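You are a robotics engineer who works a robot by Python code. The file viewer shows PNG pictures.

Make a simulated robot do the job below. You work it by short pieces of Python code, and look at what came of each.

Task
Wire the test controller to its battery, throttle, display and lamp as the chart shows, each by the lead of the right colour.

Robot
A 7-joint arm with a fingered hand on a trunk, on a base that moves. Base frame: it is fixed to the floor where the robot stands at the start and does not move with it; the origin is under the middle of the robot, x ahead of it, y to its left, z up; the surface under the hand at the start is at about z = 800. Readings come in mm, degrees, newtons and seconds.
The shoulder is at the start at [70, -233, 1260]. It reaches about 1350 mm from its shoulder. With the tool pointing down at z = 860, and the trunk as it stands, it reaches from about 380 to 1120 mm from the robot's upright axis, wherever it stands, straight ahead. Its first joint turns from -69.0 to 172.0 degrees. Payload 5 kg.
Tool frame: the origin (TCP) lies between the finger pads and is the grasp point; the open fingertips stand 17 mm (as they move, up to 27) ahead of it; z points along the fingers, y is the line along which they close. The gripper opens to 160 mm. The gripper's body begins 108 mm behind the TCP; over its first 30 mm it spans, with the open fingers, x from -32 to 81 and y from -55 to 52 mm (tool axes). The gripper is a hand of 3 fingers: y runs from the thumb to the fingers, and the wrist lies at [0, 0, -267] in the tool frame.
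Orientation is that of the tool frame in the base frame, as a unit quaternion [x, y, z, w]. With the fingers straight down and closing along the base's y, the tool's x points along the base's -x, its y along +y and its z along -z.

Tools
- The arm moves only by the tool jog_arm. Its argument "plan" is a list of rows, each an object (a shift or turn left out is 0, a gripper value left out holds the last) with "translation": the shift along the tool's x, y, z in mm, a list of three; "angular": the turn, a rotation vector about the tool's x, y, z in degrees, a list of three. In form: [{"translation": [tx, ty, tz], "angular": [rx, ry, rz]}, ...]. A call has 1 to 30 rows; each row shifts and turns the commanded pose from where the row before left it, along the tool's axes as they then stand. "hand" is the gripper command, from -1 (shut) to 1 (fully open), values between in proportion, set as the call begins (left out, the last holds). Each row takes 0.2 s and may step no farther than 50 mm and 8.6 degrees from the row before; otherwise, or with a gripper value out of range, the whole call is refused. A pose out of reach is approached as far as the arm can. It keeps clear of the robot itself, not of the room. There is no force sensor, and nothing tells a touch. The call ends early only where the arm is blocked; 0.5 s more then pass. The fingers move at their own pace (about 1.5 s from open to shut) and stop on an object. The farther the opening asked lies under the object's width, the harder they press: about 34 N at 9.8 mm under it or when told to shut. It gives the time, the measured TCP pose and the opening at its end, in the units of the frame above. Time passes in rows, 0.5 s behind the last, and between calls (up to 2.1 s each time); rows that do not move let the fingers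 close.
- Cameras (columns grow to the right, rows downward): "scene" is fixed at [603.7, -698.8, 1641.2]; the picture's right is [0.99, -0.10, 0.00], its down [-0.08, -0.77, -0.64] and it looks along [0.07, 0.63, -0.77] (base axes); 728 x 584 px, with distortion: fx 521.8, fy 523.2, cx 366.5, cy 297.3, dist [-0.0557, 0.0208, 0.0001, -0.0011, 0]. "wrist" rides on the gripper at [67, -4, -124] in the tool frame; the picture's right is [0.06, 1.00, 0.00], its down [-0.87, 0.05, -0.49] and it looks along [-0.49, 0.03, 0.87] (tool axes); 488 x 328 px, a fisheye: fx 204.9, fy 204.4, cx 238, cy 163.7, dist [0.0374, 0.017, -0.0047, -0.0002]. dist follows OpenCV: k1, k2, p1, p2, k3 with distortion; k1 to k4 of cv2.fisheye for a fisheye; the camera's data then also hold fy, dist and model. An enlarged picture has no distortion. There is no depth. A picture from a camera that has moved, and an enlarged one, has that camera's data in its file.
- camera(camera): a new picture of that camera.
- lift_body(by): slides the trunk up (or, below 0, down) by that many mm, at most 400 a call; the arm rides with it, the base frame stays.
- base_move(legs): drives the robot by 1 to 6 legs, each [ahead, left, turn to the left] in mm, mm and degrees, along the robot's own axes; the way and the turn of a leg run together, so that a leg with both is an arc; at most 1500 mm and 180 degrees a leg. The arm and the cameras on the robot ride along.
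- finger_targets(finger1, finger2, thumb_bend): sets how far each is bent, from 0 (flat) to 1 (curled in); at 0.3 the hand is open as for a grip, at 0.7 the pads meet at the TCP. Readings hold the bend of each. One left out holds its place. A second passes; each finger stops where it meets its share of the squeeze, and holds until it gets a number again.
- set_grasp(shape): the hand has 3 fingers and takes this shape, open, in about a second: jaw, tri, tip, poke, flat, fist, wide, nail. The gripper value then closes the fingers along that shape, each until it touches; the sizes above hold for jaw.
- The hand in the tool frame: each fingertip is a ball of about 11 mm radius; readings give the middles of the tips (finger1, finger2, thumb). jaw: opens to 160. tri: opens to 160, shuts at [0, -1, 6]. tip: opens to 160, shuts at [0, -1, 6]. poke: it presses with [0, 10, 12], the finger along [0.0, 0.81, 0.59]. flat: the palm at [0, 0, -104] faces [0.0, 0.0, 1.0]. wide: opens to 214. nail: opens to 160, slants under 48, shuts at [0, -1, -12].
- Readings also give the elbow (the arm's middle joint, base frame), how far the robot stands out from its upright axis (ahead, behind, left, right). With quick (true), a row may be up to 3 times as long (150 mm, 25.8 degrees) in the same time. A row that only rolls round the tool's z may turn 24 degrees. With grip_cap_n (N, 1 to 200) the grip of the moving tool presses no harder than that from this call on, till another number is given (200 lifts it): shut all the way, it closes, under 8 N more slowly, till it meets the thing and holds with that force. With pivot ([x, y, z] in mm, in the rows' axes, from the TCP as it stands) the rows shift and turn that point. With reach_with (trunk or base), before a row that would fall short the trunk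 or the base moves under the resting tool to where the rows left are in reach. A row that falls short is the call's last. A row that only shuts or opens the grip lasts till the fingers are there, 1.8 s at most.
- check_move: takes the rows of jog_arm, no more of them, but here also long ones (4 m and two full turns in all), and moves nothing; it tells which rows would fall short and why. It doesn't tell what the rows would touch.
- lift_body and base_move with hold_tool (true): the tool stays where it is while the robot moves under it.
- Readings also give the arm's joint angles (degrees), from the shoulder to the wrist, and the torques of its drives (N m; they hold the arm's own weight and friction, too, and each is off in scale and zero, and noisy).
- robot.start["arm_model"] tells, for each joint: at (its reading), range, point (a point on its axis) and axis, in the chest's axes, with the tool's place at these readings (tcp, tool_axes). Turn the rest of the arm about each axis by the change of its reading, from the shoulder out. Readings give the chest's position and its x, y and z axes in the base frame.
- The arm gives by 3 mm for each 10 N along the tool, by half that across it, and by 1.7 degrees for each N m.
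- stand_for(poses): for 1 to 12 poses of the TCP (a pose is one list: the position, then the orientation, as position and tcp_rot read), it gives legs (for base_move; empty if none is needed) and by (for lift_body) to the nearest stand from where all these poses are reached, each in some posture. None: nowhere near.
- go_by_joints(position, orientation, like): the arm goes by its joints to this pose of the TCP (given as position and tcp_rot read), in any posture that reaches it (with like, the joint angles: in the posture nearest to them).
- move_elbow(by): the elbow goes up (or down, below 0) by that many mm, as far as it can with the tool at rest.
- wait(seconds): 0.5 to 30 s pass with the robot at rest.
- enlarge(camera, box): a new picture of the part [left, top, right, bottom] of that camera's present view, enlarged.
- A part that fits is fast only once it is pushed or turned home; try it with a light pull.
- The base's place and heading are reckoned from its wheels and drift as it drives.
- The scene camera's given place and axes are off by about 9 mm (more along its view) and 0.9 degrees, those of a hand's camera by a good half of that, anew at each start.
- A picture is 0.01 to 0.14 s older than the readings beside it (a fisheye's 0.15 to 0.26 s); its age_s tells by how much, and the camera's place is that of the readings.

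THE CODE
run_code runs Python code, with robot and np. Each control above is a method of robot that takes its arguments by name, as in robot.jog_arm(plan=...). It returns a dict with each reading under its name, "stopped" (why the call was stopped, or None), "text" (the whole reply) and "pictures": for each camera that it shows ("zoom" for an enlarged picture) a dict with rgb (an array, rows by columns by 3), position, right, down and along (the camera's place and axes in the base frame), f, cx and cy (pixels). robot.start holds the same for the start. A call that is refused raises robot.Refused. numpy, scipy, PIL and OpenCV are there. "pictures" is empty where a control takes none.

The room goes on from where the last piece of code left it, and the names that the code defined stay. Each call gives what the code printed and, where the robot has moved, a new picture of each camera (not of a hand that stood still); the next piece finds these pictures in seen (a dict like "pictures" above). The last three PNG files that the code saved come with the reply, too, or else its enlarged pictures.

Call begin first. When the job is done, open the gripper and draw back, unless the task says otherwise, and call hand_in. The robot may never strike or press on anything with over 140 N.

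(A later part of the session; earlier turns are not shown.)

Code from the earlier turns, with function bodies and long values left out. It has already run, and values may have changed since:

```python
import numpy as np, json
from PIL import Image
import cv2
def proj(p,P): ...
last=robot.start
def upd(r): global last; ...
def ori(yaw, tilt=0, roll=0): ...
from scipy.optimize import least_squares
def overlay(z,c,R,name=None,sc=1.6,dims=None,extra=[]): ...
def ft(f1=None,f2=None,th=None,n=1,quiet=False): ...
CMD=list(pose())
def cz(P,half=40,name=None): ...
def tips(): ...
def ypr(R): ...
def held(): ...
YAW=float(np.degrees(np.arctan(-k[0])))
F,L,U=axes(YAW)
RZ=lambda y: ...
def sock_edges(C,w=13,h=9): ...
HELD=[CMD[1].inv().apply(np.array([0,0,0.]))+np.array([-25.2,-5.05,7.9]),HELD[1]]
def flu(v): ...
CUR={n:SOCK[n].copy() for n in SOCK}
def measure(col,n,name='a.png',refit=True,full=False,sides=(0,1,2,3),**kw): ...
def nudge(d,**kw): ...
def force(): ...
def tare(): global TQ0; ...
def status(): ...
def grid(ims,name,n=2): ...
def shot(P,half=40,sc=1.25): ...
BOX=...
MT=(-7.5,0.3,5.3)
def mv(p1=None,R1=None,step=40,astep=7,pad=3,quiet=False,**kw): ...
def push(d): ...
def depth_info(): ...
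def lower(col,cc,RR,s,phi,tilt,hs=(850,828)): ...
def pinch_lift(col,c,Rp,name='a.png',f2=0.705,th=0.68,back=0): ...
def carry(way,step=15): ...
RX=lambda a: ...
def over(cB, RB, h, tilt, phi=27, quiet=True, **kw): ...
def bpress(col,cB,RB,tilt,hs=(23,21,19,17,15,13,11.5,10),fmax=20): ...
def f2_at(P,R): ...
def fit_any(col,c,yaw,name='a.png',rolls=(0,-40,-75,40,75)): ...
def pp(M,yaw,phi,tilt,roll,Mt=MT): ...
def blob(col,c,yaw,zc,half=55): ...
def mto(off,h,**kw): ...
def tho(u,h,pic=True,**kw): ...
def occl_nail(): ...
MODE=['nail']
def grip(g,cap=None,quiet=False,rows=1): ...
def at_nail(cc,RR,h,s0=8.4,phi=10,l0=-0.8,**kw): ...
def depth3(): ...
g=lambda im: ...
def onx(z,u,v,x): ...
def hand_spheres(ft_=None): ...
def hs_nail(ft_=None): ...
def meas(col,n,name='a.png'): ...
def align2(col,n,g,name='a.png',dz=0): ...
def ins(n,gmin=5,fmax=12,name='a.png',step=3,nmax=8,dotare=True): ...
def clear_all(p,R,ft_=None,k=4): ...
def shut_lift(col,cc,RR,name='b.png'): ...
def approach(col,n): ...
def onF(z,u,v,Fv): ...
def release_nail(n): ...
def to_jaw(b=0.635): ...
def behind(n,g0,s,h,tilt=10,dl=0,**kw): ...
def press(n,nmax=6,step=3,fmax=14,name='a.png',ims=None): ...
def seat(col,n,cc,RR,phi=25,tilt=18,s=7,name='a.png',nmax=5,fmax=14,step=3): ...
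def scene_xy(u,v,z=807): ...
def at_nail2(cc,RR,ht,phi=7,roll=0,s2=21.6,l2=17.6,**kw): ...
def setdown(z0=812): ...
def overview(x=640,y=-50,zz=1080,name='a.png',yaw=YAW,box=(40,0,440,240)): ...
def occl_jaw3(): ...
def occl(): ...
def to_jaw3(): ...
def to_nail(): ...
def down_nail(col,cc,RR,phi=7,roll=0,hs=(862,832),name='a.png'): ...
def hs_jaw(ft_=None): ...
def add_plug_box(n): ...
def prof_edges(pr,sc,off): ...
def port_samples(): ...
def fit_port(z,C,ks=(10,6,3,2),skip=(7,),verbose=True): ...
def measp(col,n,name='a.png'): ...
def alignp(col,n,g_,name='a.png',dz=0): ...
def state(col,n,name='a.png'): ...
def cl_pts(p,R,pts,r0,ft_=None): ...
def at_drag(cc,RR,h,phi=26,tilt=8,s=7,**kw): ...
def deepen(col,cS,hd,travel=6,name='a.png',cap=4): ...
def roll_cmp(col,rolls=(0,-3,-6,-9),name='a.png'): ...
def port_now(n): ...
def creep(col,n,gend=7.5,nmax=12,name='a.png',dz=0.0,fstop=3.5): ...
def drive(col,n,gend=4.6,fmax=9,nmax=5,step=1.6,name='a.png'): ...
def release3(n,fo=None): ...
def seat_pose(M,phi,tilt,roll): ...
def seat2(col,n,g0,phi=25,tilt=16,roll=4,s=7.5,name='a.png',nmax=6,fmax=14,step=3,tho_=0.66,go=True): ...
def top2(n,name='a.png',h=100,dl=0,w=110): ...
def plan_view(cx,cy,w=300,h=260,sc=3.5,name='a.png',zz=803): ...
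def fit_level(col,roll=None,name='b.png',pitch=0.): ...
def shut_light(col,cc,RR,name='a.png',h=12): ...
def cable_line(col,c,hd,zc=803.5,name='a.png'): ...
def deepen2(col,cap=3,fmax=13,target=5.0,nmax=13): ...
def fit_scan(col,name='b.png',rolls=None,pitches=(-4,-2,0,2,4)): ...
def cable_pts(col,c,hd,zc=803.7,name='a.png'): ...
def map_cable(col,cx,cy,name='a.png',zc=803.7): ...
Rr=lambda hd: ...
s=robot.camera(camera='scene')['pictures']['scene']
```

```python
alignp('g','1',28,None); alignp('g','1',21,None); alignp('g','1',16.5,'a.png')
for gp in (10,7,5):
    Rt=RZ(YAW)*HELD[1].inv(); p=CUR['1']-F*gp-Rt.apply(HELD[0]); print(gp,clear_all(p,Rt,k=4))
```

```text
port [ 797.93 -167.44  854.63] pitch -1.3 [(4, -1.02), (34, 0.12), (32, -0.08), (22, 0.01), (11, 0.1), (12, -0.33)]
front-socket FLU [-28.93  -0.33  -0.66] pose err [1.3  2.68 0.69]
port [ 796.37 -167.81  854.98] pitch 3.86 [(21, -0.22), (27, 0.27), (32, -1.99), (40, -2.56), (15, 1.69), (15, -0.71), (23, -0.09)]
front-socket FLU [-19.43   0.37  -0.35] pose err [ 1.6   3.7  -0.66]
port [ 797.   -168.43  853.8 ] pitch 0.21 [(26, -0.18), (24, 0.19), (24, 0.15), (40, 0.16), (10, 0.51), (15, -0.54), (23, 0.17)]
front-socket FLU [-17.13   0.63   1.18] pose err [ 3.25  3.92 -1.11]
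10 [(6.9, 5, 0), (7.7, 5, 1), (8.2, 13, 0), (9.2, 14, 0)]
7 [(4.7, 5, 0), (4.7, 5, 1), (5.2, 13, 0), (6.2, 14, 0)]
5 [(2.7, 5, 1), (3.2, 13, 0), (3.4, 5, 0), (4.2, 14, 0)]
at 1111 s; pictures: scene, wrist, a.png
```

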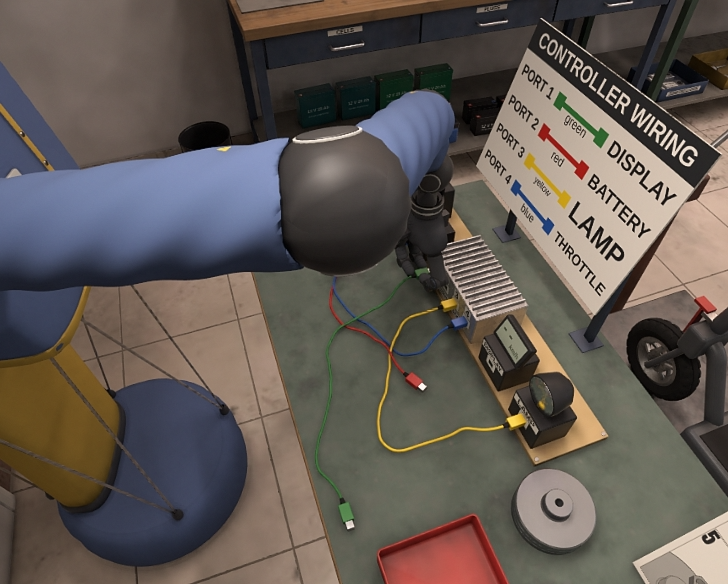

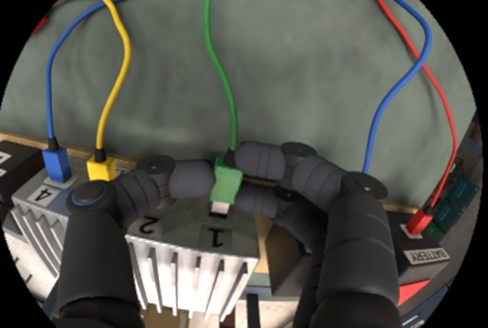

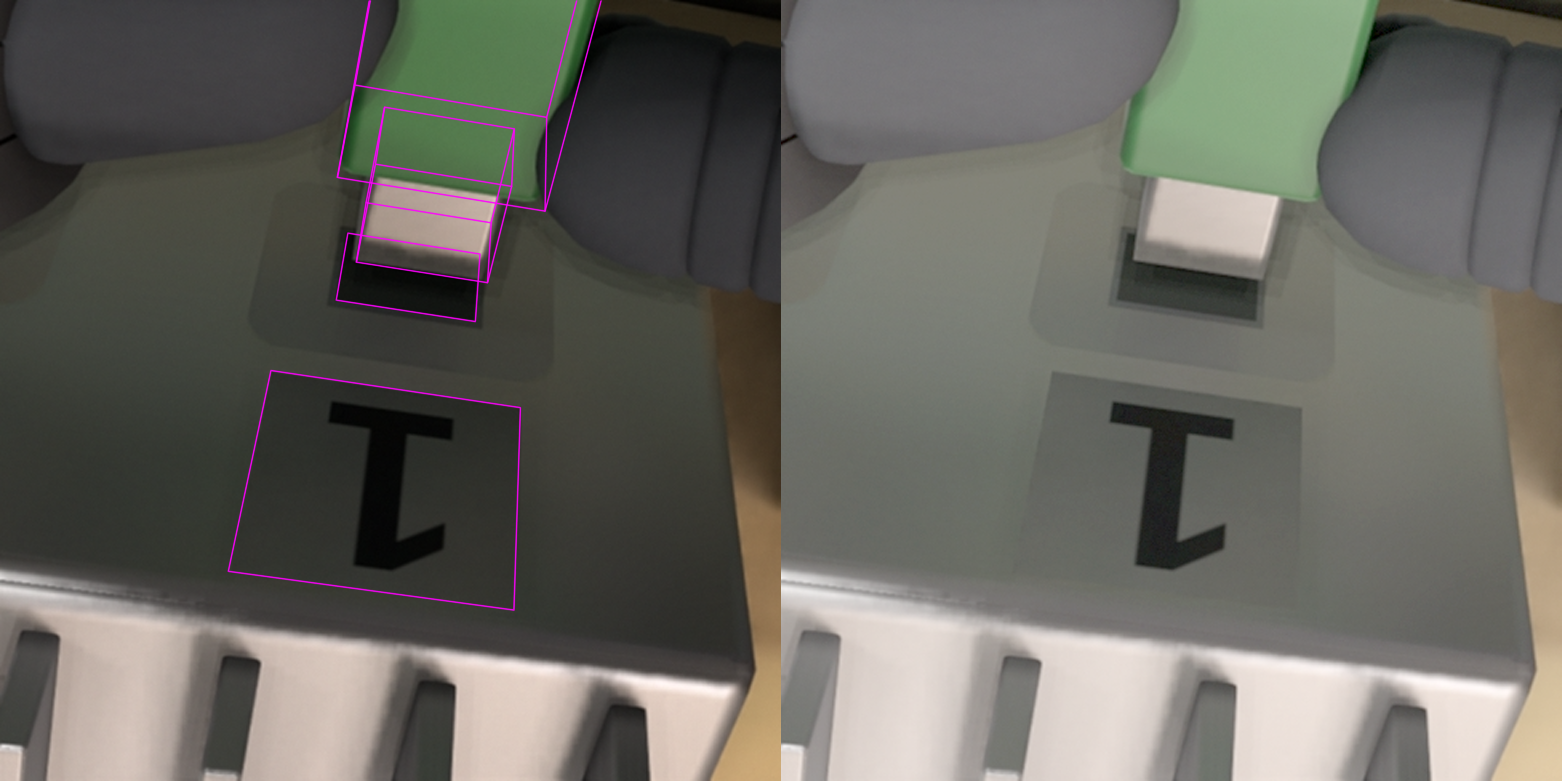

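```python
alignp('g','1',16,None)
creep('g','1',fstop=4.5)
```

```text
port [ 797.39 -167.88  853.92] pitch 0.52 [(29, -0.21), (24, 0.19), (5, 0.02), (40, 0.05), (15, 0.71), (11, -0.39), (23, 0.09)]
front-socket FLU [-16.39  -0.56  -0.13] pose err [ 2.58  3.   -1.23]
gap 16.3 eL -0.55 eU -0.21 force [0. 0. 0.]
gap 15.0 eL 0.39 eU 0.55 force [-0.2  0.3 -0.4]
gap 14.2 eL -0.81 eU 0.22 force [ 0.6  0.2 -1.3]
gap 12.6 eL 0.27 eU -0.77 force [-0.2  0.   0.4]
gap 12.8 eL -0.64 eU 0.06 force [-0.1 -0.1 -0.8]
gap 13.0 eL -0.35 eU 0.81 force [-0.1  0.3 -0.9]
gap 12.7 eL -0.11 eU 0.35 force [-0.4  0.  -0.8]
gap 10.9 eL -0.20 eU -0.43 force [ 1.5 -0.5 -0.2]
gap 8.4 eL 0.06 eU 0.01 force [ 3.1 -0.1 -0.7]
gap 6.3 eL 0.27 eU -0.22 force [ 3.1 -0.  -0.5]
at 1119 s; pictures: scene, wrist, a.png
```

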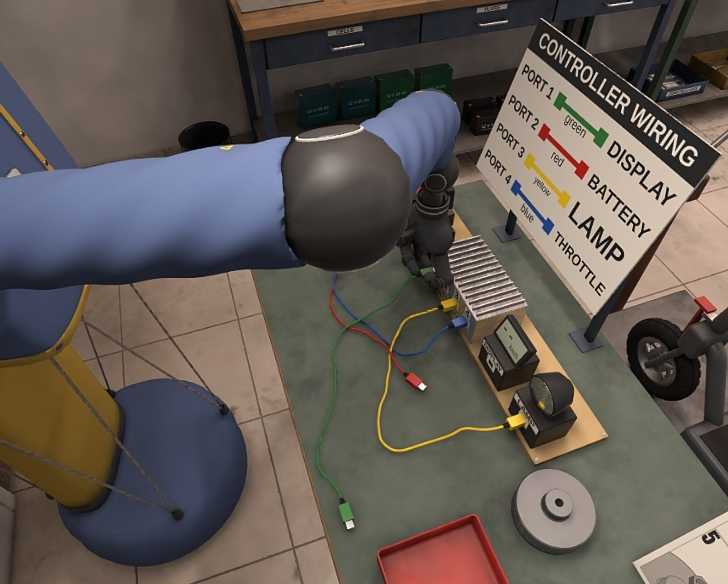

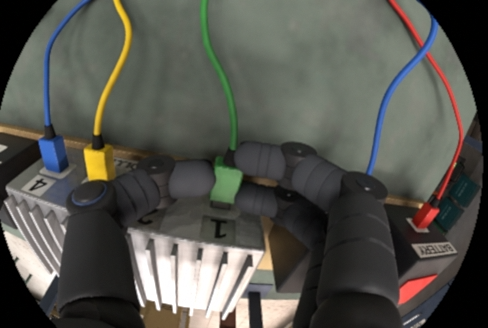

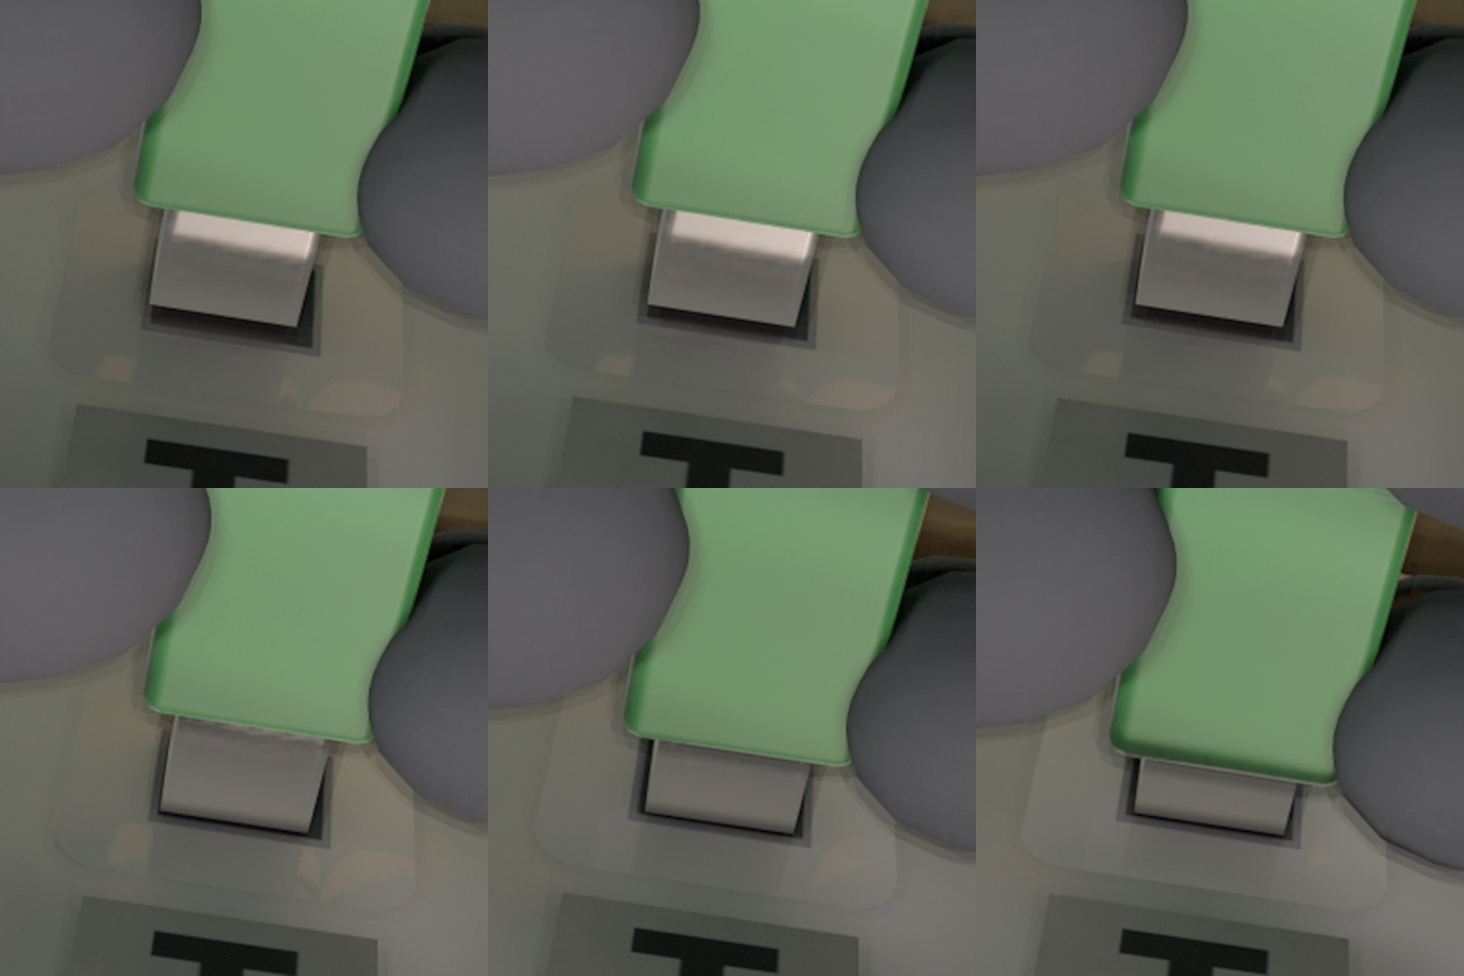

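```python
gp=drive('g','1',gend=4.5,fmax=8,nmax=3)
print(clear_all(*CMD))
```

```text
gap 5.6 eL 0.12 eU -1.22 slip [ 0.4  0.  -1.5] [121, 0.56] force [ 3.4 -0.5  1.8] [[-15.3, 15.8, -10.1], [-0.3, -18.5, -14.2]]
gap 4.7 eL 0.13 eU -1.13 slip [ 0.2 -0.  -1.3] [119, 0.46] force [ 5.8  0.3 -0. ] [[-15.3, 15.8, -10.1], [-0.3, -18.5, -14.2]]
gap 4.1 eL 0.22 eU -1.25 slip [ 0.2 -0.  -1.5] [129, 0.53] force [7.8 0.3 1.4] [[-15.3, 15.8, -10.1], [-0.3, -19.5, -14.1]]
[(-1.5, 5, 1), (-1.5, 13, 0), (-0.5, 14, 0), (0.5, 3, 0)]
at 1121 s; pictures: scene, wrist, a.png
```

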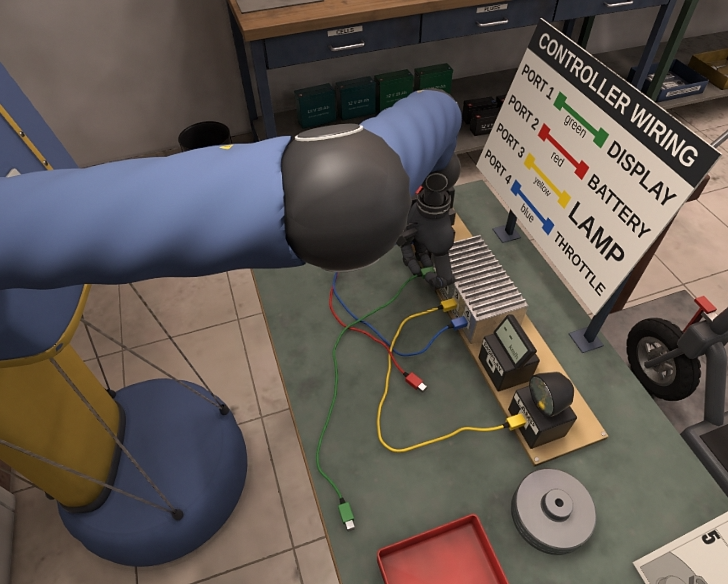

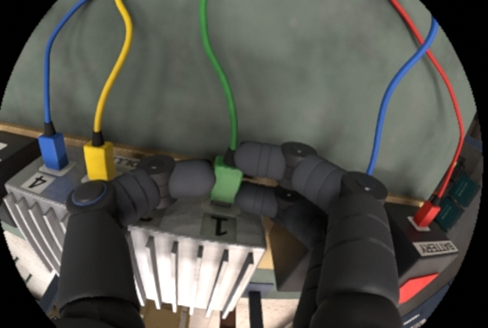

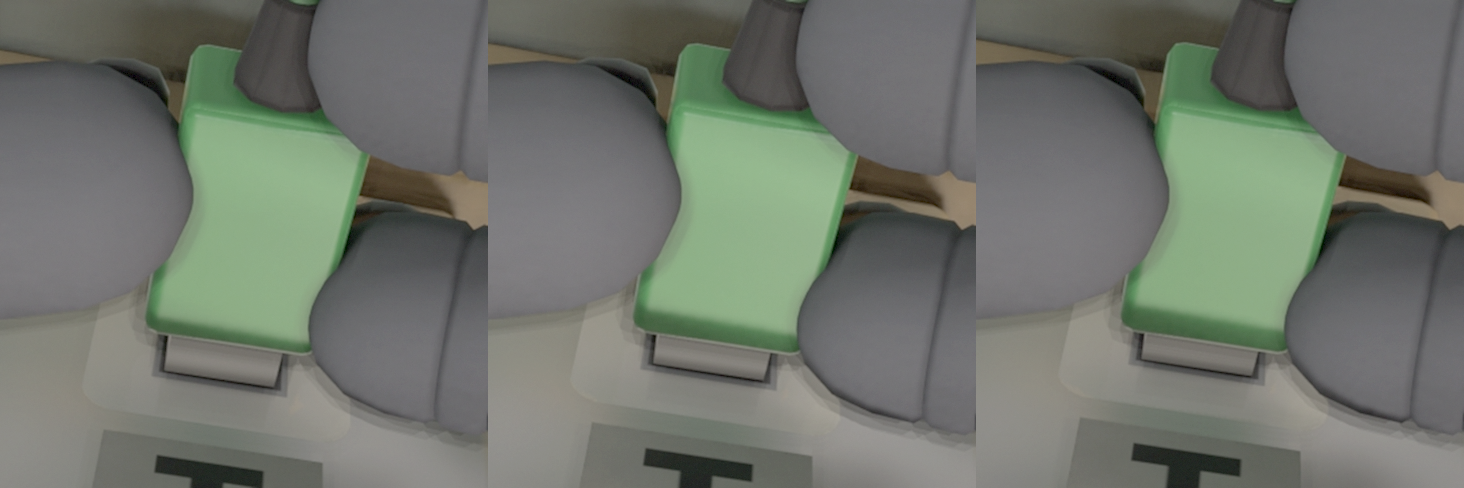

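```python
im=release_nail('1'); Image.fromarray(im).save('a.png')
status()
mv(CUR['1']-F*100+U*100,ori(YAW,0),quiet=True)
to_jaw(0.63); status()
z=cz(CUR['1']-F*14,40); Image.fromarray(g(z['rgb'])).save('b.png')
```

```text
err FLU [ 2.77  2.64 -1.05] force FLU [ 2.8 -0.1  0.2] tips [[-15.3, 15.8, -10.1], [-0.3, -19.5, -14.1]]
grip -0.7 [[14.9, 22.6, -12.7], [-14.9, 23.3, -11.9], [0.2, -24.5, -13.5]] 23.8
   err FLU [ 2.69  2.37 -1.45] force FLU [-0.3 -0.1 -3.2] tips [[-14.9, 23.3, -11.9], [0.2, -24.5, -13.5]]
(0.0, 0.63, 0.63) [0.02, 0.63, 0.63] [[15.6, 122.6, -12.9], [-14.5, 24.9, 5.5], [-0.4, -25.7, 5.0]] 135.5
   err FLU [ 2.65  2.95 -1.91] force FLU [ 0.3  0.3 -3.5] tips [[-14.5, 24.9, 5.5], [-0.4, -25.7, 5.0]]
at 1132 s; pictures: scene, wrist, a.png, b.png
```

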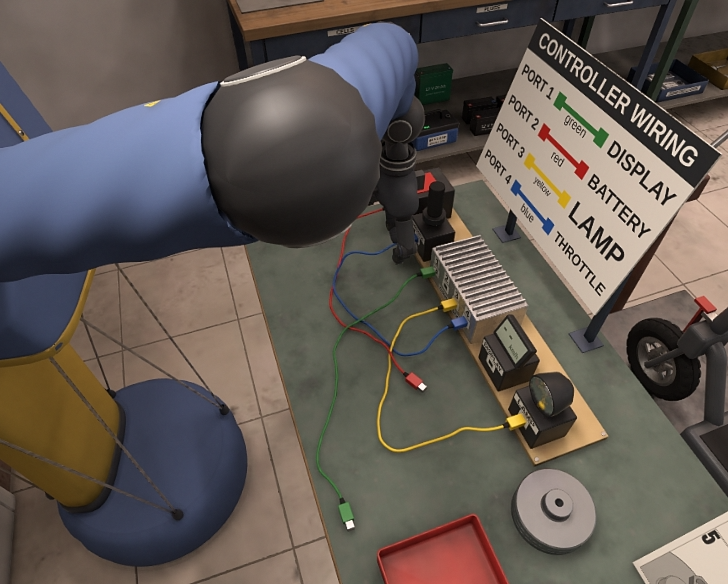

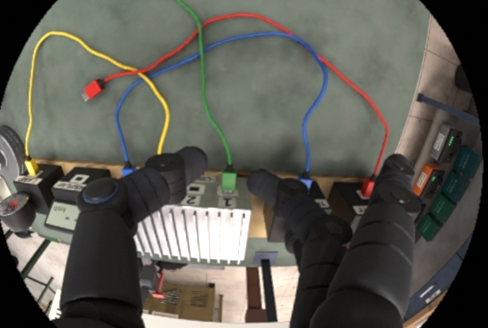

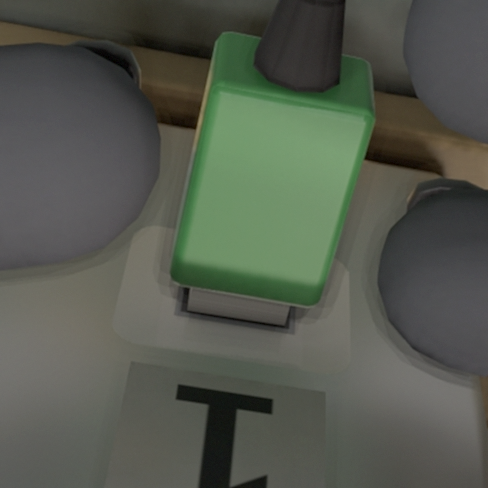

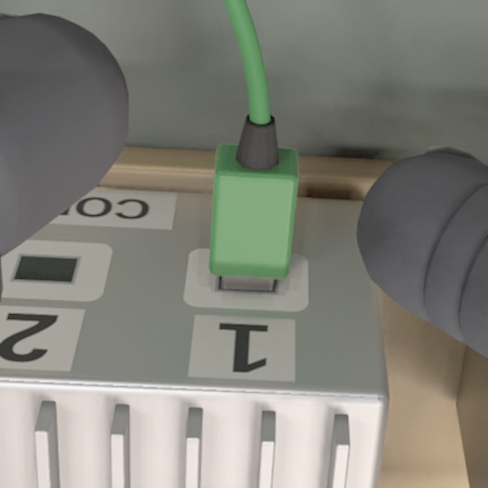

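```python
for roll in (0,4):
  for gp in (4,0,-4):
    M=CUR['1']-F*(gp+28-7.5)
    p,R=seat_pose(M+U*2,25,16,roll); S=hand_spheres(); print(roll,gp,clear_all(p,R,k=5),'f1 tip',flu(p+R.apply(last['fingertips'][0])).round(0))
print(flu(CUR['T']),flu(CUR['1']))
```

```text
0 4 [(7.2, 0, 0), (7.6, 1, 0), (7.9, 2, 0), (10.5, 3, 0), (12.7, 0, 1)] f1 tip [701. -66. 853.]
0 0 [(3.2, 0, 0), (3.6, 1, 0), (3.9, 2, 0), (6.9, 3, 0), (8.7, 0, 1)] f1 tip [705. -66. 853.]
0 -4 [(-0.8, 0, 0), (-0.4, 1, 0), (-0.1, 2, 0), (3.4, 3, 0), (4.7, 0, 1)] f1 tip [709. -66. 853.]
4 4 [(7.2, 0, 0), (7.6, 1, 0), (7.9, 2, 0), (11.9, 3, 0), (12.7, 0, 1)] f1 tip [701. -67. 846.]
4 0 [(3.2, 0, 0), (3.6, 1, 0), (3.9, 2, 0), (8.5, 3, 0), (8.7, 0, 1)] f1 tip [705. -67. 846.]
4 -4 [(-0.8, 0, 0), (-0.4, 1, 0), (-0.1, 2, 0), (4.7, 0, 1), (5.1, 1, 1)] f1 tip [709. -67. 846.]
[798.25 -64.68 853.6 ] [ 800.46 -167.43  853.21]
at 1132 s; pictures: none, as the robot has not moved
```

```python
seat2('g','1',4.2,roll=0,tho_=0.635)
```

```text
plug [-0.49  2.8  -7.97] [-1.4   0.15 11.81] [186, 0.22]
[(3.7, 0, 0), (4.1, 1, 0)]
   err FLU [2.63 4.6  0.16] force FLU [-0.8 -0.1  1.6] tips [[-14.5, 24.9, 5.5], [-0.4, -25.7, 5.0]]
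   err FLU [1.6  3.71 0.56] force FLU [-2.8  1.6  2.4] tips [[-15.1, 10.8, 2.7], [0.1, -19.5, 6.4]]
   err FLU [1.2  3.41 0.46] force FLU [4.1 2.6 0.5] tips [[-15.1, 12.8, 2.8], [-0.1, -19.0, 4.6]]
   err FLU [-0.54  2.84 -1.74] force FLU [ 9.8  1.6 -0.2] tips [[-15.2, 13.3, 2.8], [0.1, -16.8, 4.9]]
   err FLU [-1.15  5.16 -1.44] force FLU [12.6 -2.1  2. ] tips [[-15.2, 8.8, 2.6], [-0.4, -21.8, 5.7]]
   err FLU [-3.94  4.3   0.36] force FLU [15.8  2.2 -0.6] tips [[-14.7, 10.4, 2.6], [0.2, -19.0, 6.2]]
travel 11 [(-4.4, 0, 0), (-4.1, 1, 0)]
   err FLU [ 3.01  3.56 -0.84] force FLU [-2.   1.6  3.2] tips [[-14.7, 10.4, 2.6], [0.2, -19.0, 6.2]]
   err FLU [-0.84  6.83  0.36] force FLU [ 8.5 -3.4  0.9] tips [[-15.3, 26.9, 6.6], [-0.4, -31.7, 4.6]]
at 1151 s; pictures: scene, wrist, b.png, a.png
```

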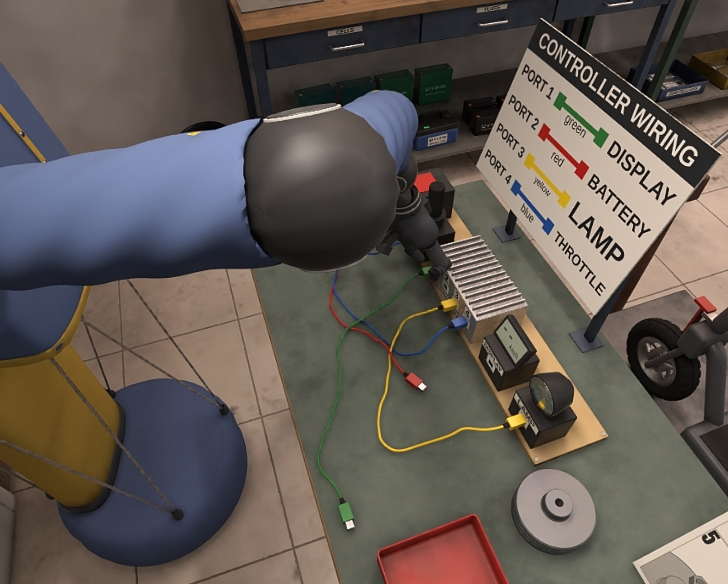

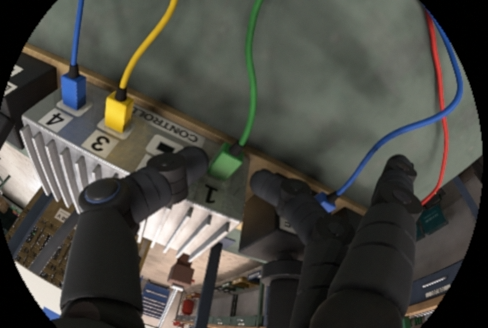

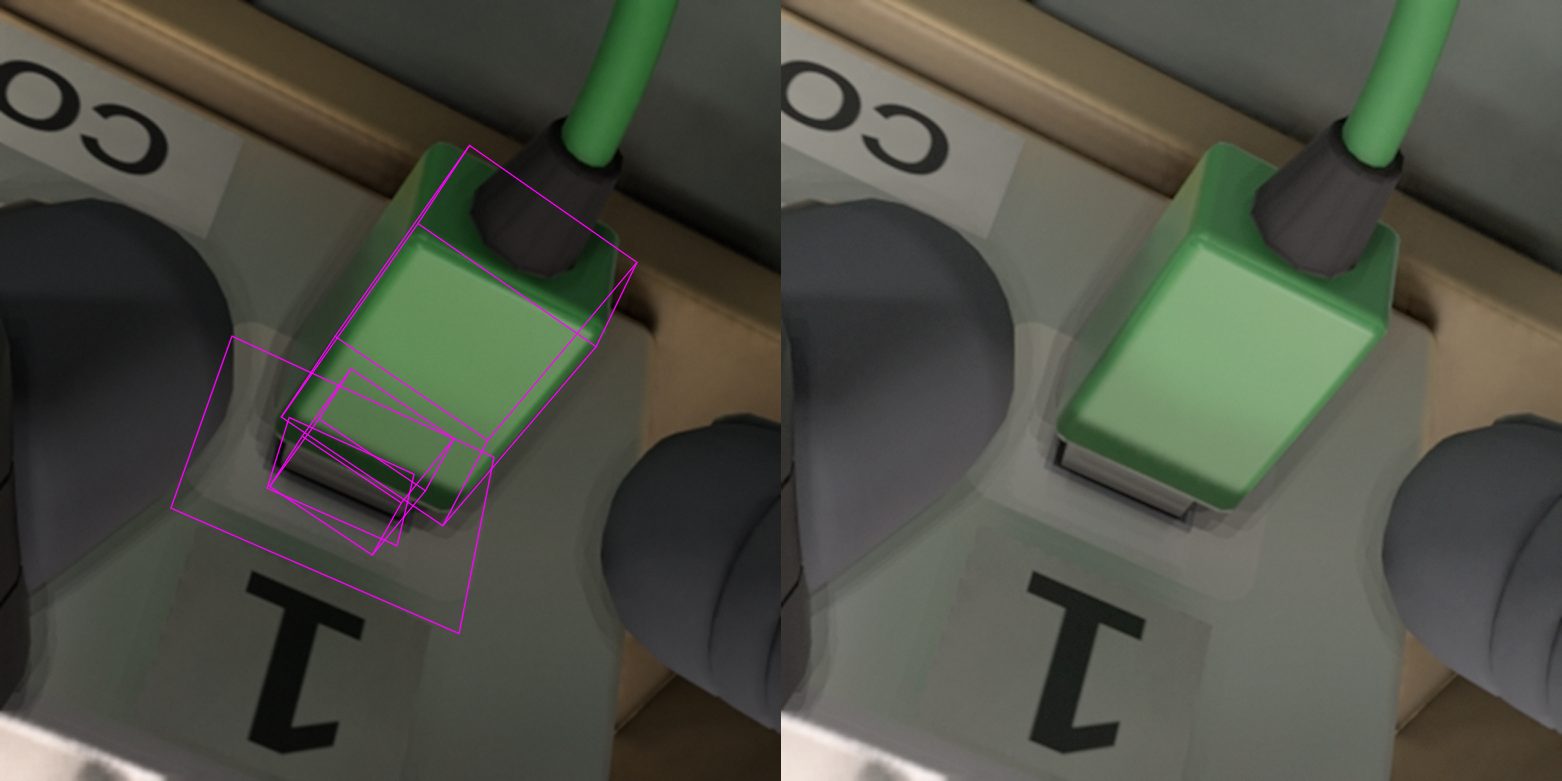

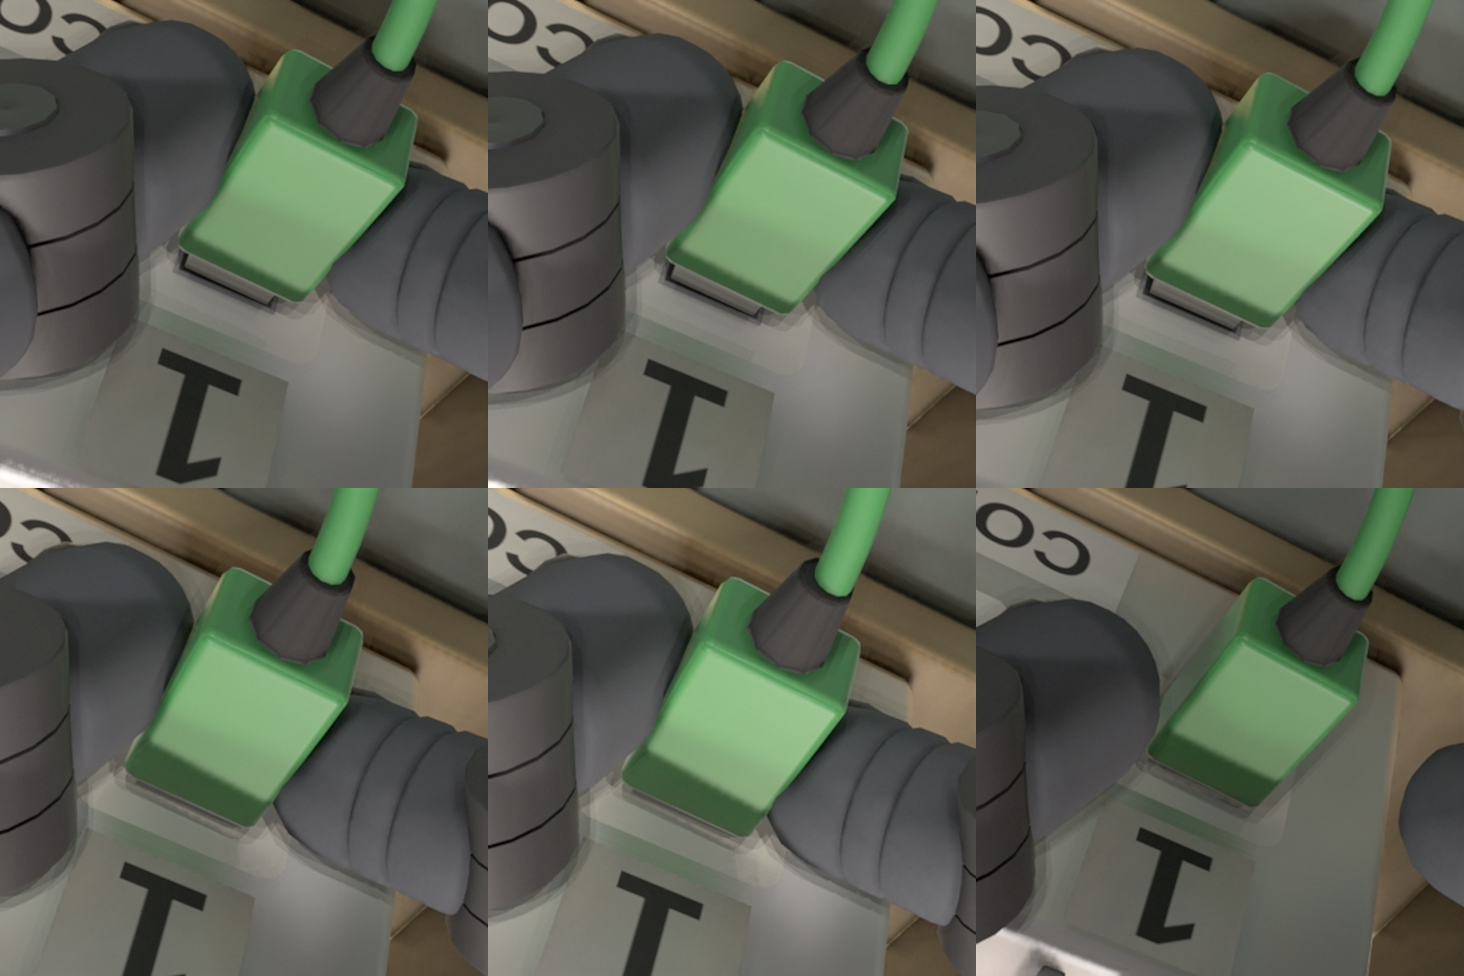

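```python
top2('1','a.png',h=110,dl=-40,w=170)
status()
```

```text
err FLU [ 5.51  0.5  -0.61] force FLU [-2.   3.7  7. ] tips [[-15.3, 26.9, 6.6], [-0.1, -26.1, 4.2]]
at 1156 s; pictures: scene, wrist
```

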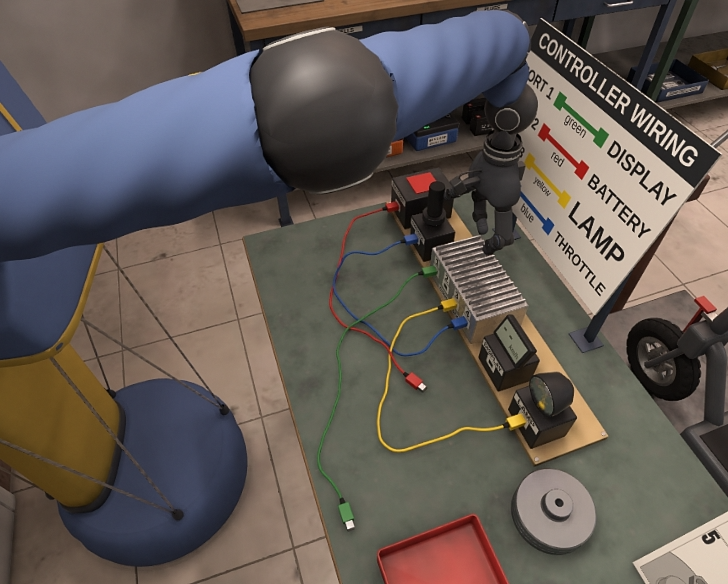

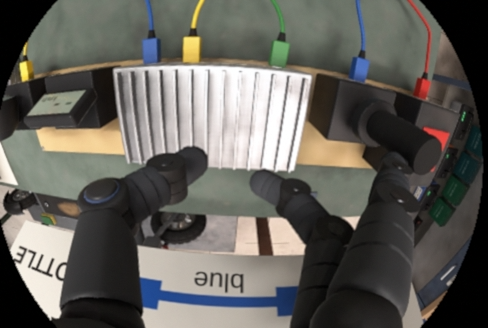

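```python
print(flu(CMD[0]),clear_all(*CMD,k=5), flu(tips()))
im=Image.open('a.png'); print(im.size); im.resize((1530,450)).save('b.png')
z=robot.enlarge(camera='scene',box=[400,160,500,250])['pictures']['zoom']; Image.fromarray(z['rgb']).save('c.png')
```

```text
[ 860.36 -209.42  963.21] [(-0.9, 7, 3), (25.5, 8, 3), (41.3, 10, 1), (43.0, 0, 1), (52.9, 11, 1)] [[ 845.96  875.66  860.46]
 [ -88.82 -182.52 -235.52]
 [ 973.71  956.61  959.01]]
(2040, 600)
at 1156 s; pictures: b.png, c.png
```

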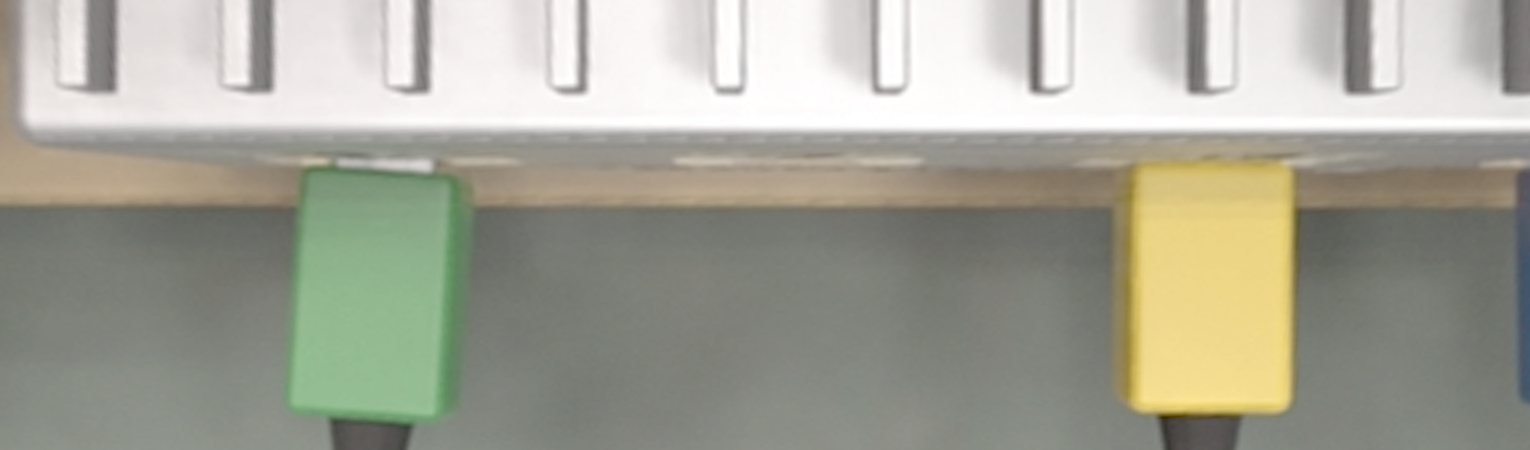

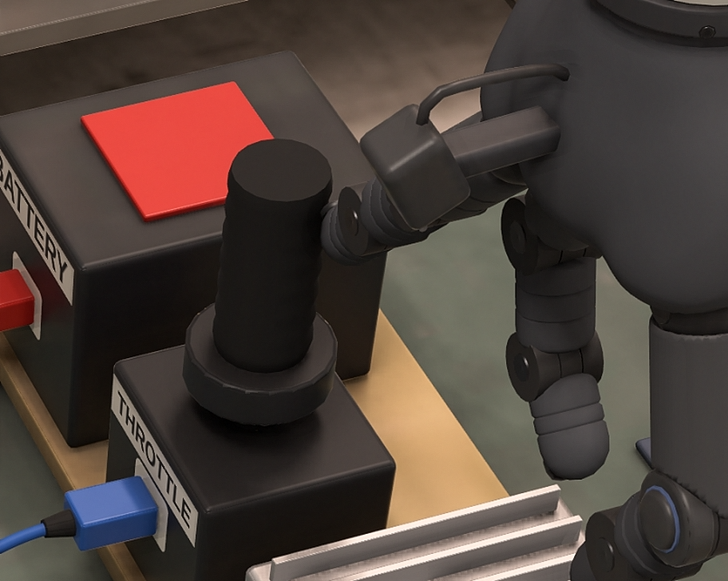

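```python
tare(); nudge([0,-25,0],step=8,quiet=True); status()
nudge([0,0,25],step=12,quiet=True)
mv(CUR['1']-F*90+U*120-L*60,ori(YAW,0),quiet=True); status()
BOX[3]=((811,-82,800),(850,-43,1000))
z=robot.enlarge(camera='scene',box=[400,160,500,250])['pictures']['zoom']; Image.fromarray(z['rgb']).save('c.png')
print(MT)
```

```text
err FLU [ 3.62  2.12 -0.81] force FLU [ 0.6 -4.7  0.2] tips [[-15.3, 26.9, 6.6], [-0.1, -26.1, 4.2]]
   err FLU [1.18 2.51 0.49] force FLU [ 1.7 -3.4 -6.6] tips [[-15.3, 26.9, 6.6], [-0.1, -26.1, 4.2]]
(-7.5, 0.3, 5.3)
at 1161 s; pictures: scene, wrist, c.png
```

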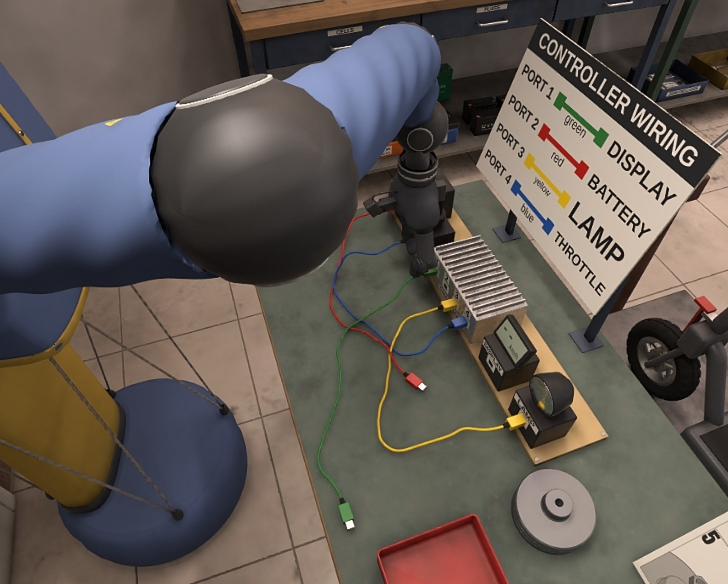

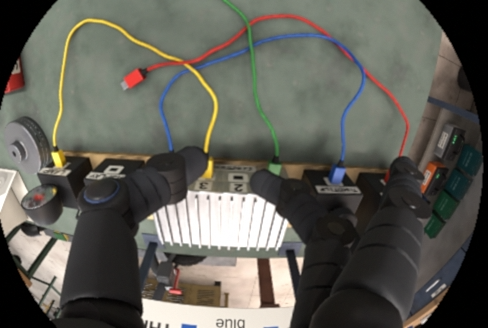

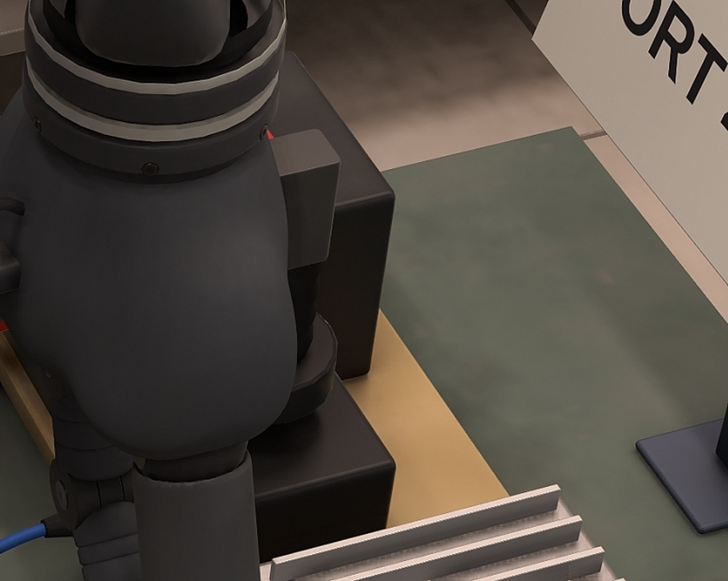

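```python
n='1';g0=1.0;s=7.0;phi=25;tilt=16;roll=0
p,R=seat_pose(CUR[n]-F*(g0+28-s+25)+U*50,phi,tilt,roll); mv(p,R,step=12,astep=4,quiet=True)
p,R=seat_pose(CUR[n]-F*(g0+28-s+4)+U*22,phi,tilt,roll); mv(p,R,step=10,astep=4,quiet=True)
p,R=seat_pose(CUR[n]-F*(g0+28-s+2)+U*15,phi,tilt,roll); mv(p,R,step=6,quiet=True)
z=cz(CUR[n]+U*8-F*5,48); C=fit_port(z,CUR[n]); print(flu(C-CUR[n]))
z_=dict(z); z_['rgb']=g(z['rgb'])
Image.fromarray(np.hstack([overlay(z_,C-F*g0,RZ(YAW),extra=sock_edges(C)+sock_edges(C+U*23.9,22,20)),cv2.resize(z_['rgb'],None,fx=1.6,fy=1.6,interpolation=cv2.INTER_CUBIC)])).save('a.png')
```

```text
port [ 794.5  -168.85  857.6 ] pitch 3.77 [(17, 0.26), (12, 0.47), (40, -0.02), (23, -0.12), (3, 1.65), (10, -2.39), (23, -1.73)]
[-5.96 -1.42  4.4 ]
at 1166 s; pictures: scene, wrist, a.png
```

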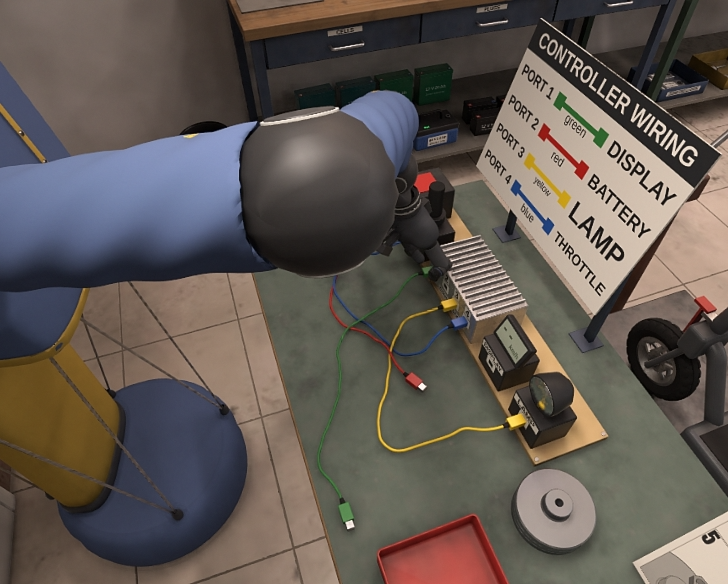

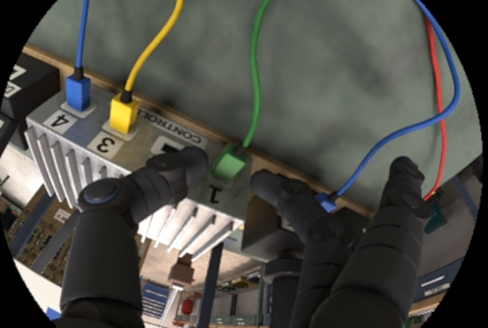

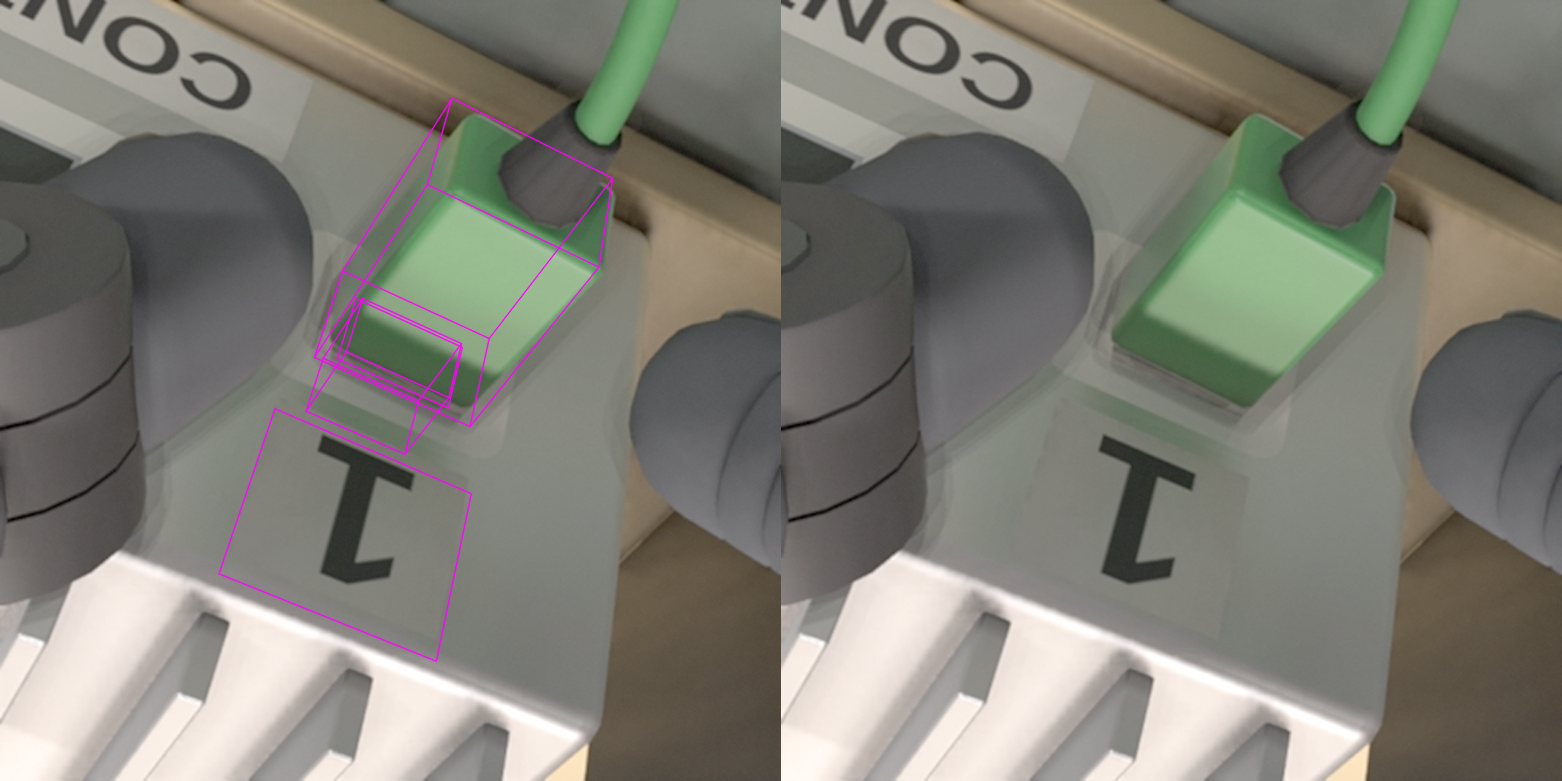

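```python
uv=(np.array([[1235,188],[1387,268],[1108,343],[1245,414]])-[781,0])/1.6
P=np.array([[-28,9,6.5],[-28,-9,6.5],[0,9,6.5],[0,-9,6.5]])
for Pp in (P,P[[1,0,3,2]]):
    def rs(x): return np.r_[(proj(z,x[:3]+RZ(YAW+x[3]).apply(Pp))-uv).ravel(),(x[2]-853.5)*2]
    r_=least_squares(rs,np.r_[CUR['1'],0]); print(flu(r_.x[:3]-CUR['1']),r_.x[3],r_.fun.round(1))
cg=r_.x[:3]; Rg=RZ(YAW+r_.x[3])
Image.fromarray(overlay(z_,cg,Rg)).save('a.png')
```

```text
[ 19.96   0.45 -25.91] -34.62502143475287 [ 86.6  90.3 -50.1 -22.2  48.3  25.1 -82.7 -76.7 -52.4]
[-3.06 -0.36 -0.85] -4.264975479770589 [-1.3 -2.1  1.4  2.2 -2.3 -0.5  2.2  1.  -2.3]
at 1166 s; pictures: a.png
```

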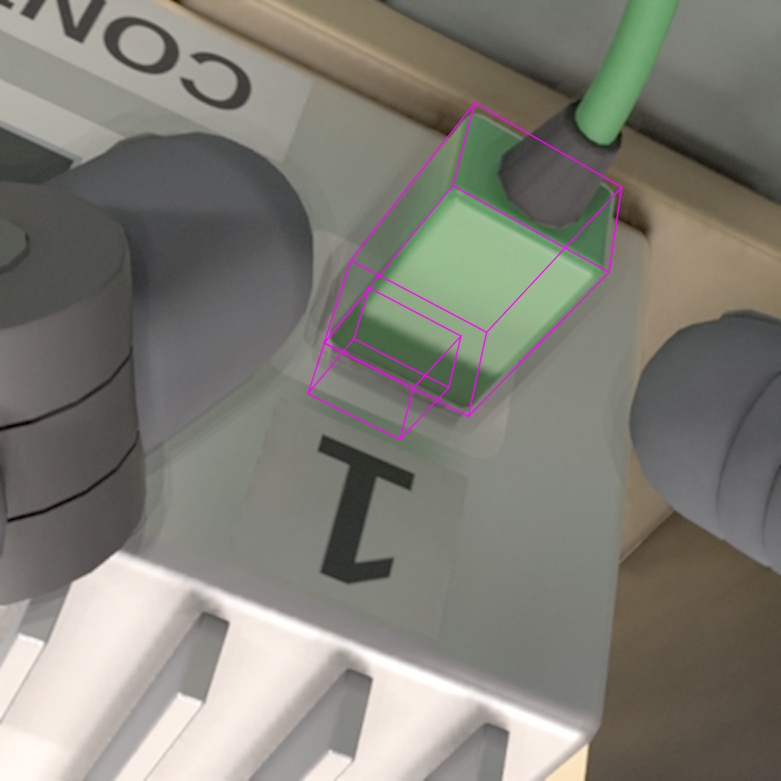

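```python
def seat3(n,cc,RR,g0,phi=25,tilt=16,roll=0,s=7.0,name='a.png',nmax=6,fmax=14,step=2.5,tho_=0.635,f2o=0.62,dz=2.0,dl=0):
    M=cc+RR.apply([s-28,0,0]); tare()
    p,R=seat_pose(M+U*dz,phi,tilt,roll); print(clear_all(p,R,k=2)); mv(p,R,step=5,quiet=True); status()
    ft(None,0.66,None,quiet=True); ft(None,0.78,0.675,quiet=True); upd(robot.wait(seconds=0.7)); status()
    ims=[shot(CUR[n]-F*10,sc=1.0)]; d=[step,dl,0]; tot=0
    for i in range(nmax):
        push(d); tot+=d[0]; fo=force(); ims.append(shot(CUR[n]-F*10,sc=1.0))
        if (fo[0]>fmax and tot>g0+5) or fo[0]>18 or last['stopped'] or tot>g0+9.5 or last['fingertips'][1][1]<6: break
        d=[step if tot<g0+3 else 2,0 if abs(fo[1])<2 else -0.25*fo[1],0 if abs(fo[2])<3 else -0.15*fo[2]]
    print('travel',tot,clear_all(*CMD,k=2))
    push([-min(6,0.42*fo[0]),0,0]); ft(None,f2o,tho_,n=2,quiet=True); status()
    nudge([-3,0,8],step=4,quiet=True); nudge([-5,0,10],step=6,quiet=True); ims.append(shot(CUR[n]-F*10,sc=1.0))
    grid(ims[-6:],name,3)
CUR['1']=cg+F*1.0
seat3('1',cg,Rg,1.0,s=6.5,dl=-0.8,tho_=0.645)
```

```text
[(7.6, 0, 0), (7.7, 1, 0)]
   err FLU [ 2.11  3.91 -0.61] force FLU [-0.3  0.   1.4] tips [[-15.3, 26.9, 6.6], [-0.1, -26.1, 4.2]]
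   err FLU [ 2.35  4.06 -1.11] force FLU [-1.7 -1.4  3.5] tips [[-15.2, 12.3, 3.0], [-0.6, -19.0, 5.1]]
   err FLU [-1.01  3.83 -0.51] force FLU [ 3.7 -1.3  2.1] tips [[-15.5, 13.3, 2.8], [0.2, -17.8, 4.7]]
   err FLU [-1.4   4.05 -0.71] force FLU [ 8.7 -0.5  2.7] tips [[-15.2, 13.3, 3.2], [0.5, -17.0, 4.7]]
   err FLU [-1.74  3.25  0.19] force FLU [11.8 -0.2  1.6] tips [[-15.2, 13.3, 3.2], [-0.5, -16.2, 5.1]]
   err FLU [-3.25  3.14 -0.01] force FLU [15.1  1.1  3.2] tips [[-15.2, 13.3, 3.2], [-0.5, -16.2, 5.1]]
travel 9.0 [(2.0, 0, 0), (2.4, 1, 0)]
   err FLU [ 1.77  3.37 -0.11] force FLU [ 2.4 -0.2  3.3] tips [[-15.2, 13.3, 3.2], [-0.5, -16.2, 5.1]]
   err FLU [2.31 3.45 0.49] force FLU [-0.5 -0.2  1.8] tips [[-15.2, 27.0, 6.0], [0.1, -24.4, 4.6]]
at 1178 s; pictures: scene, wrist, a.png
```

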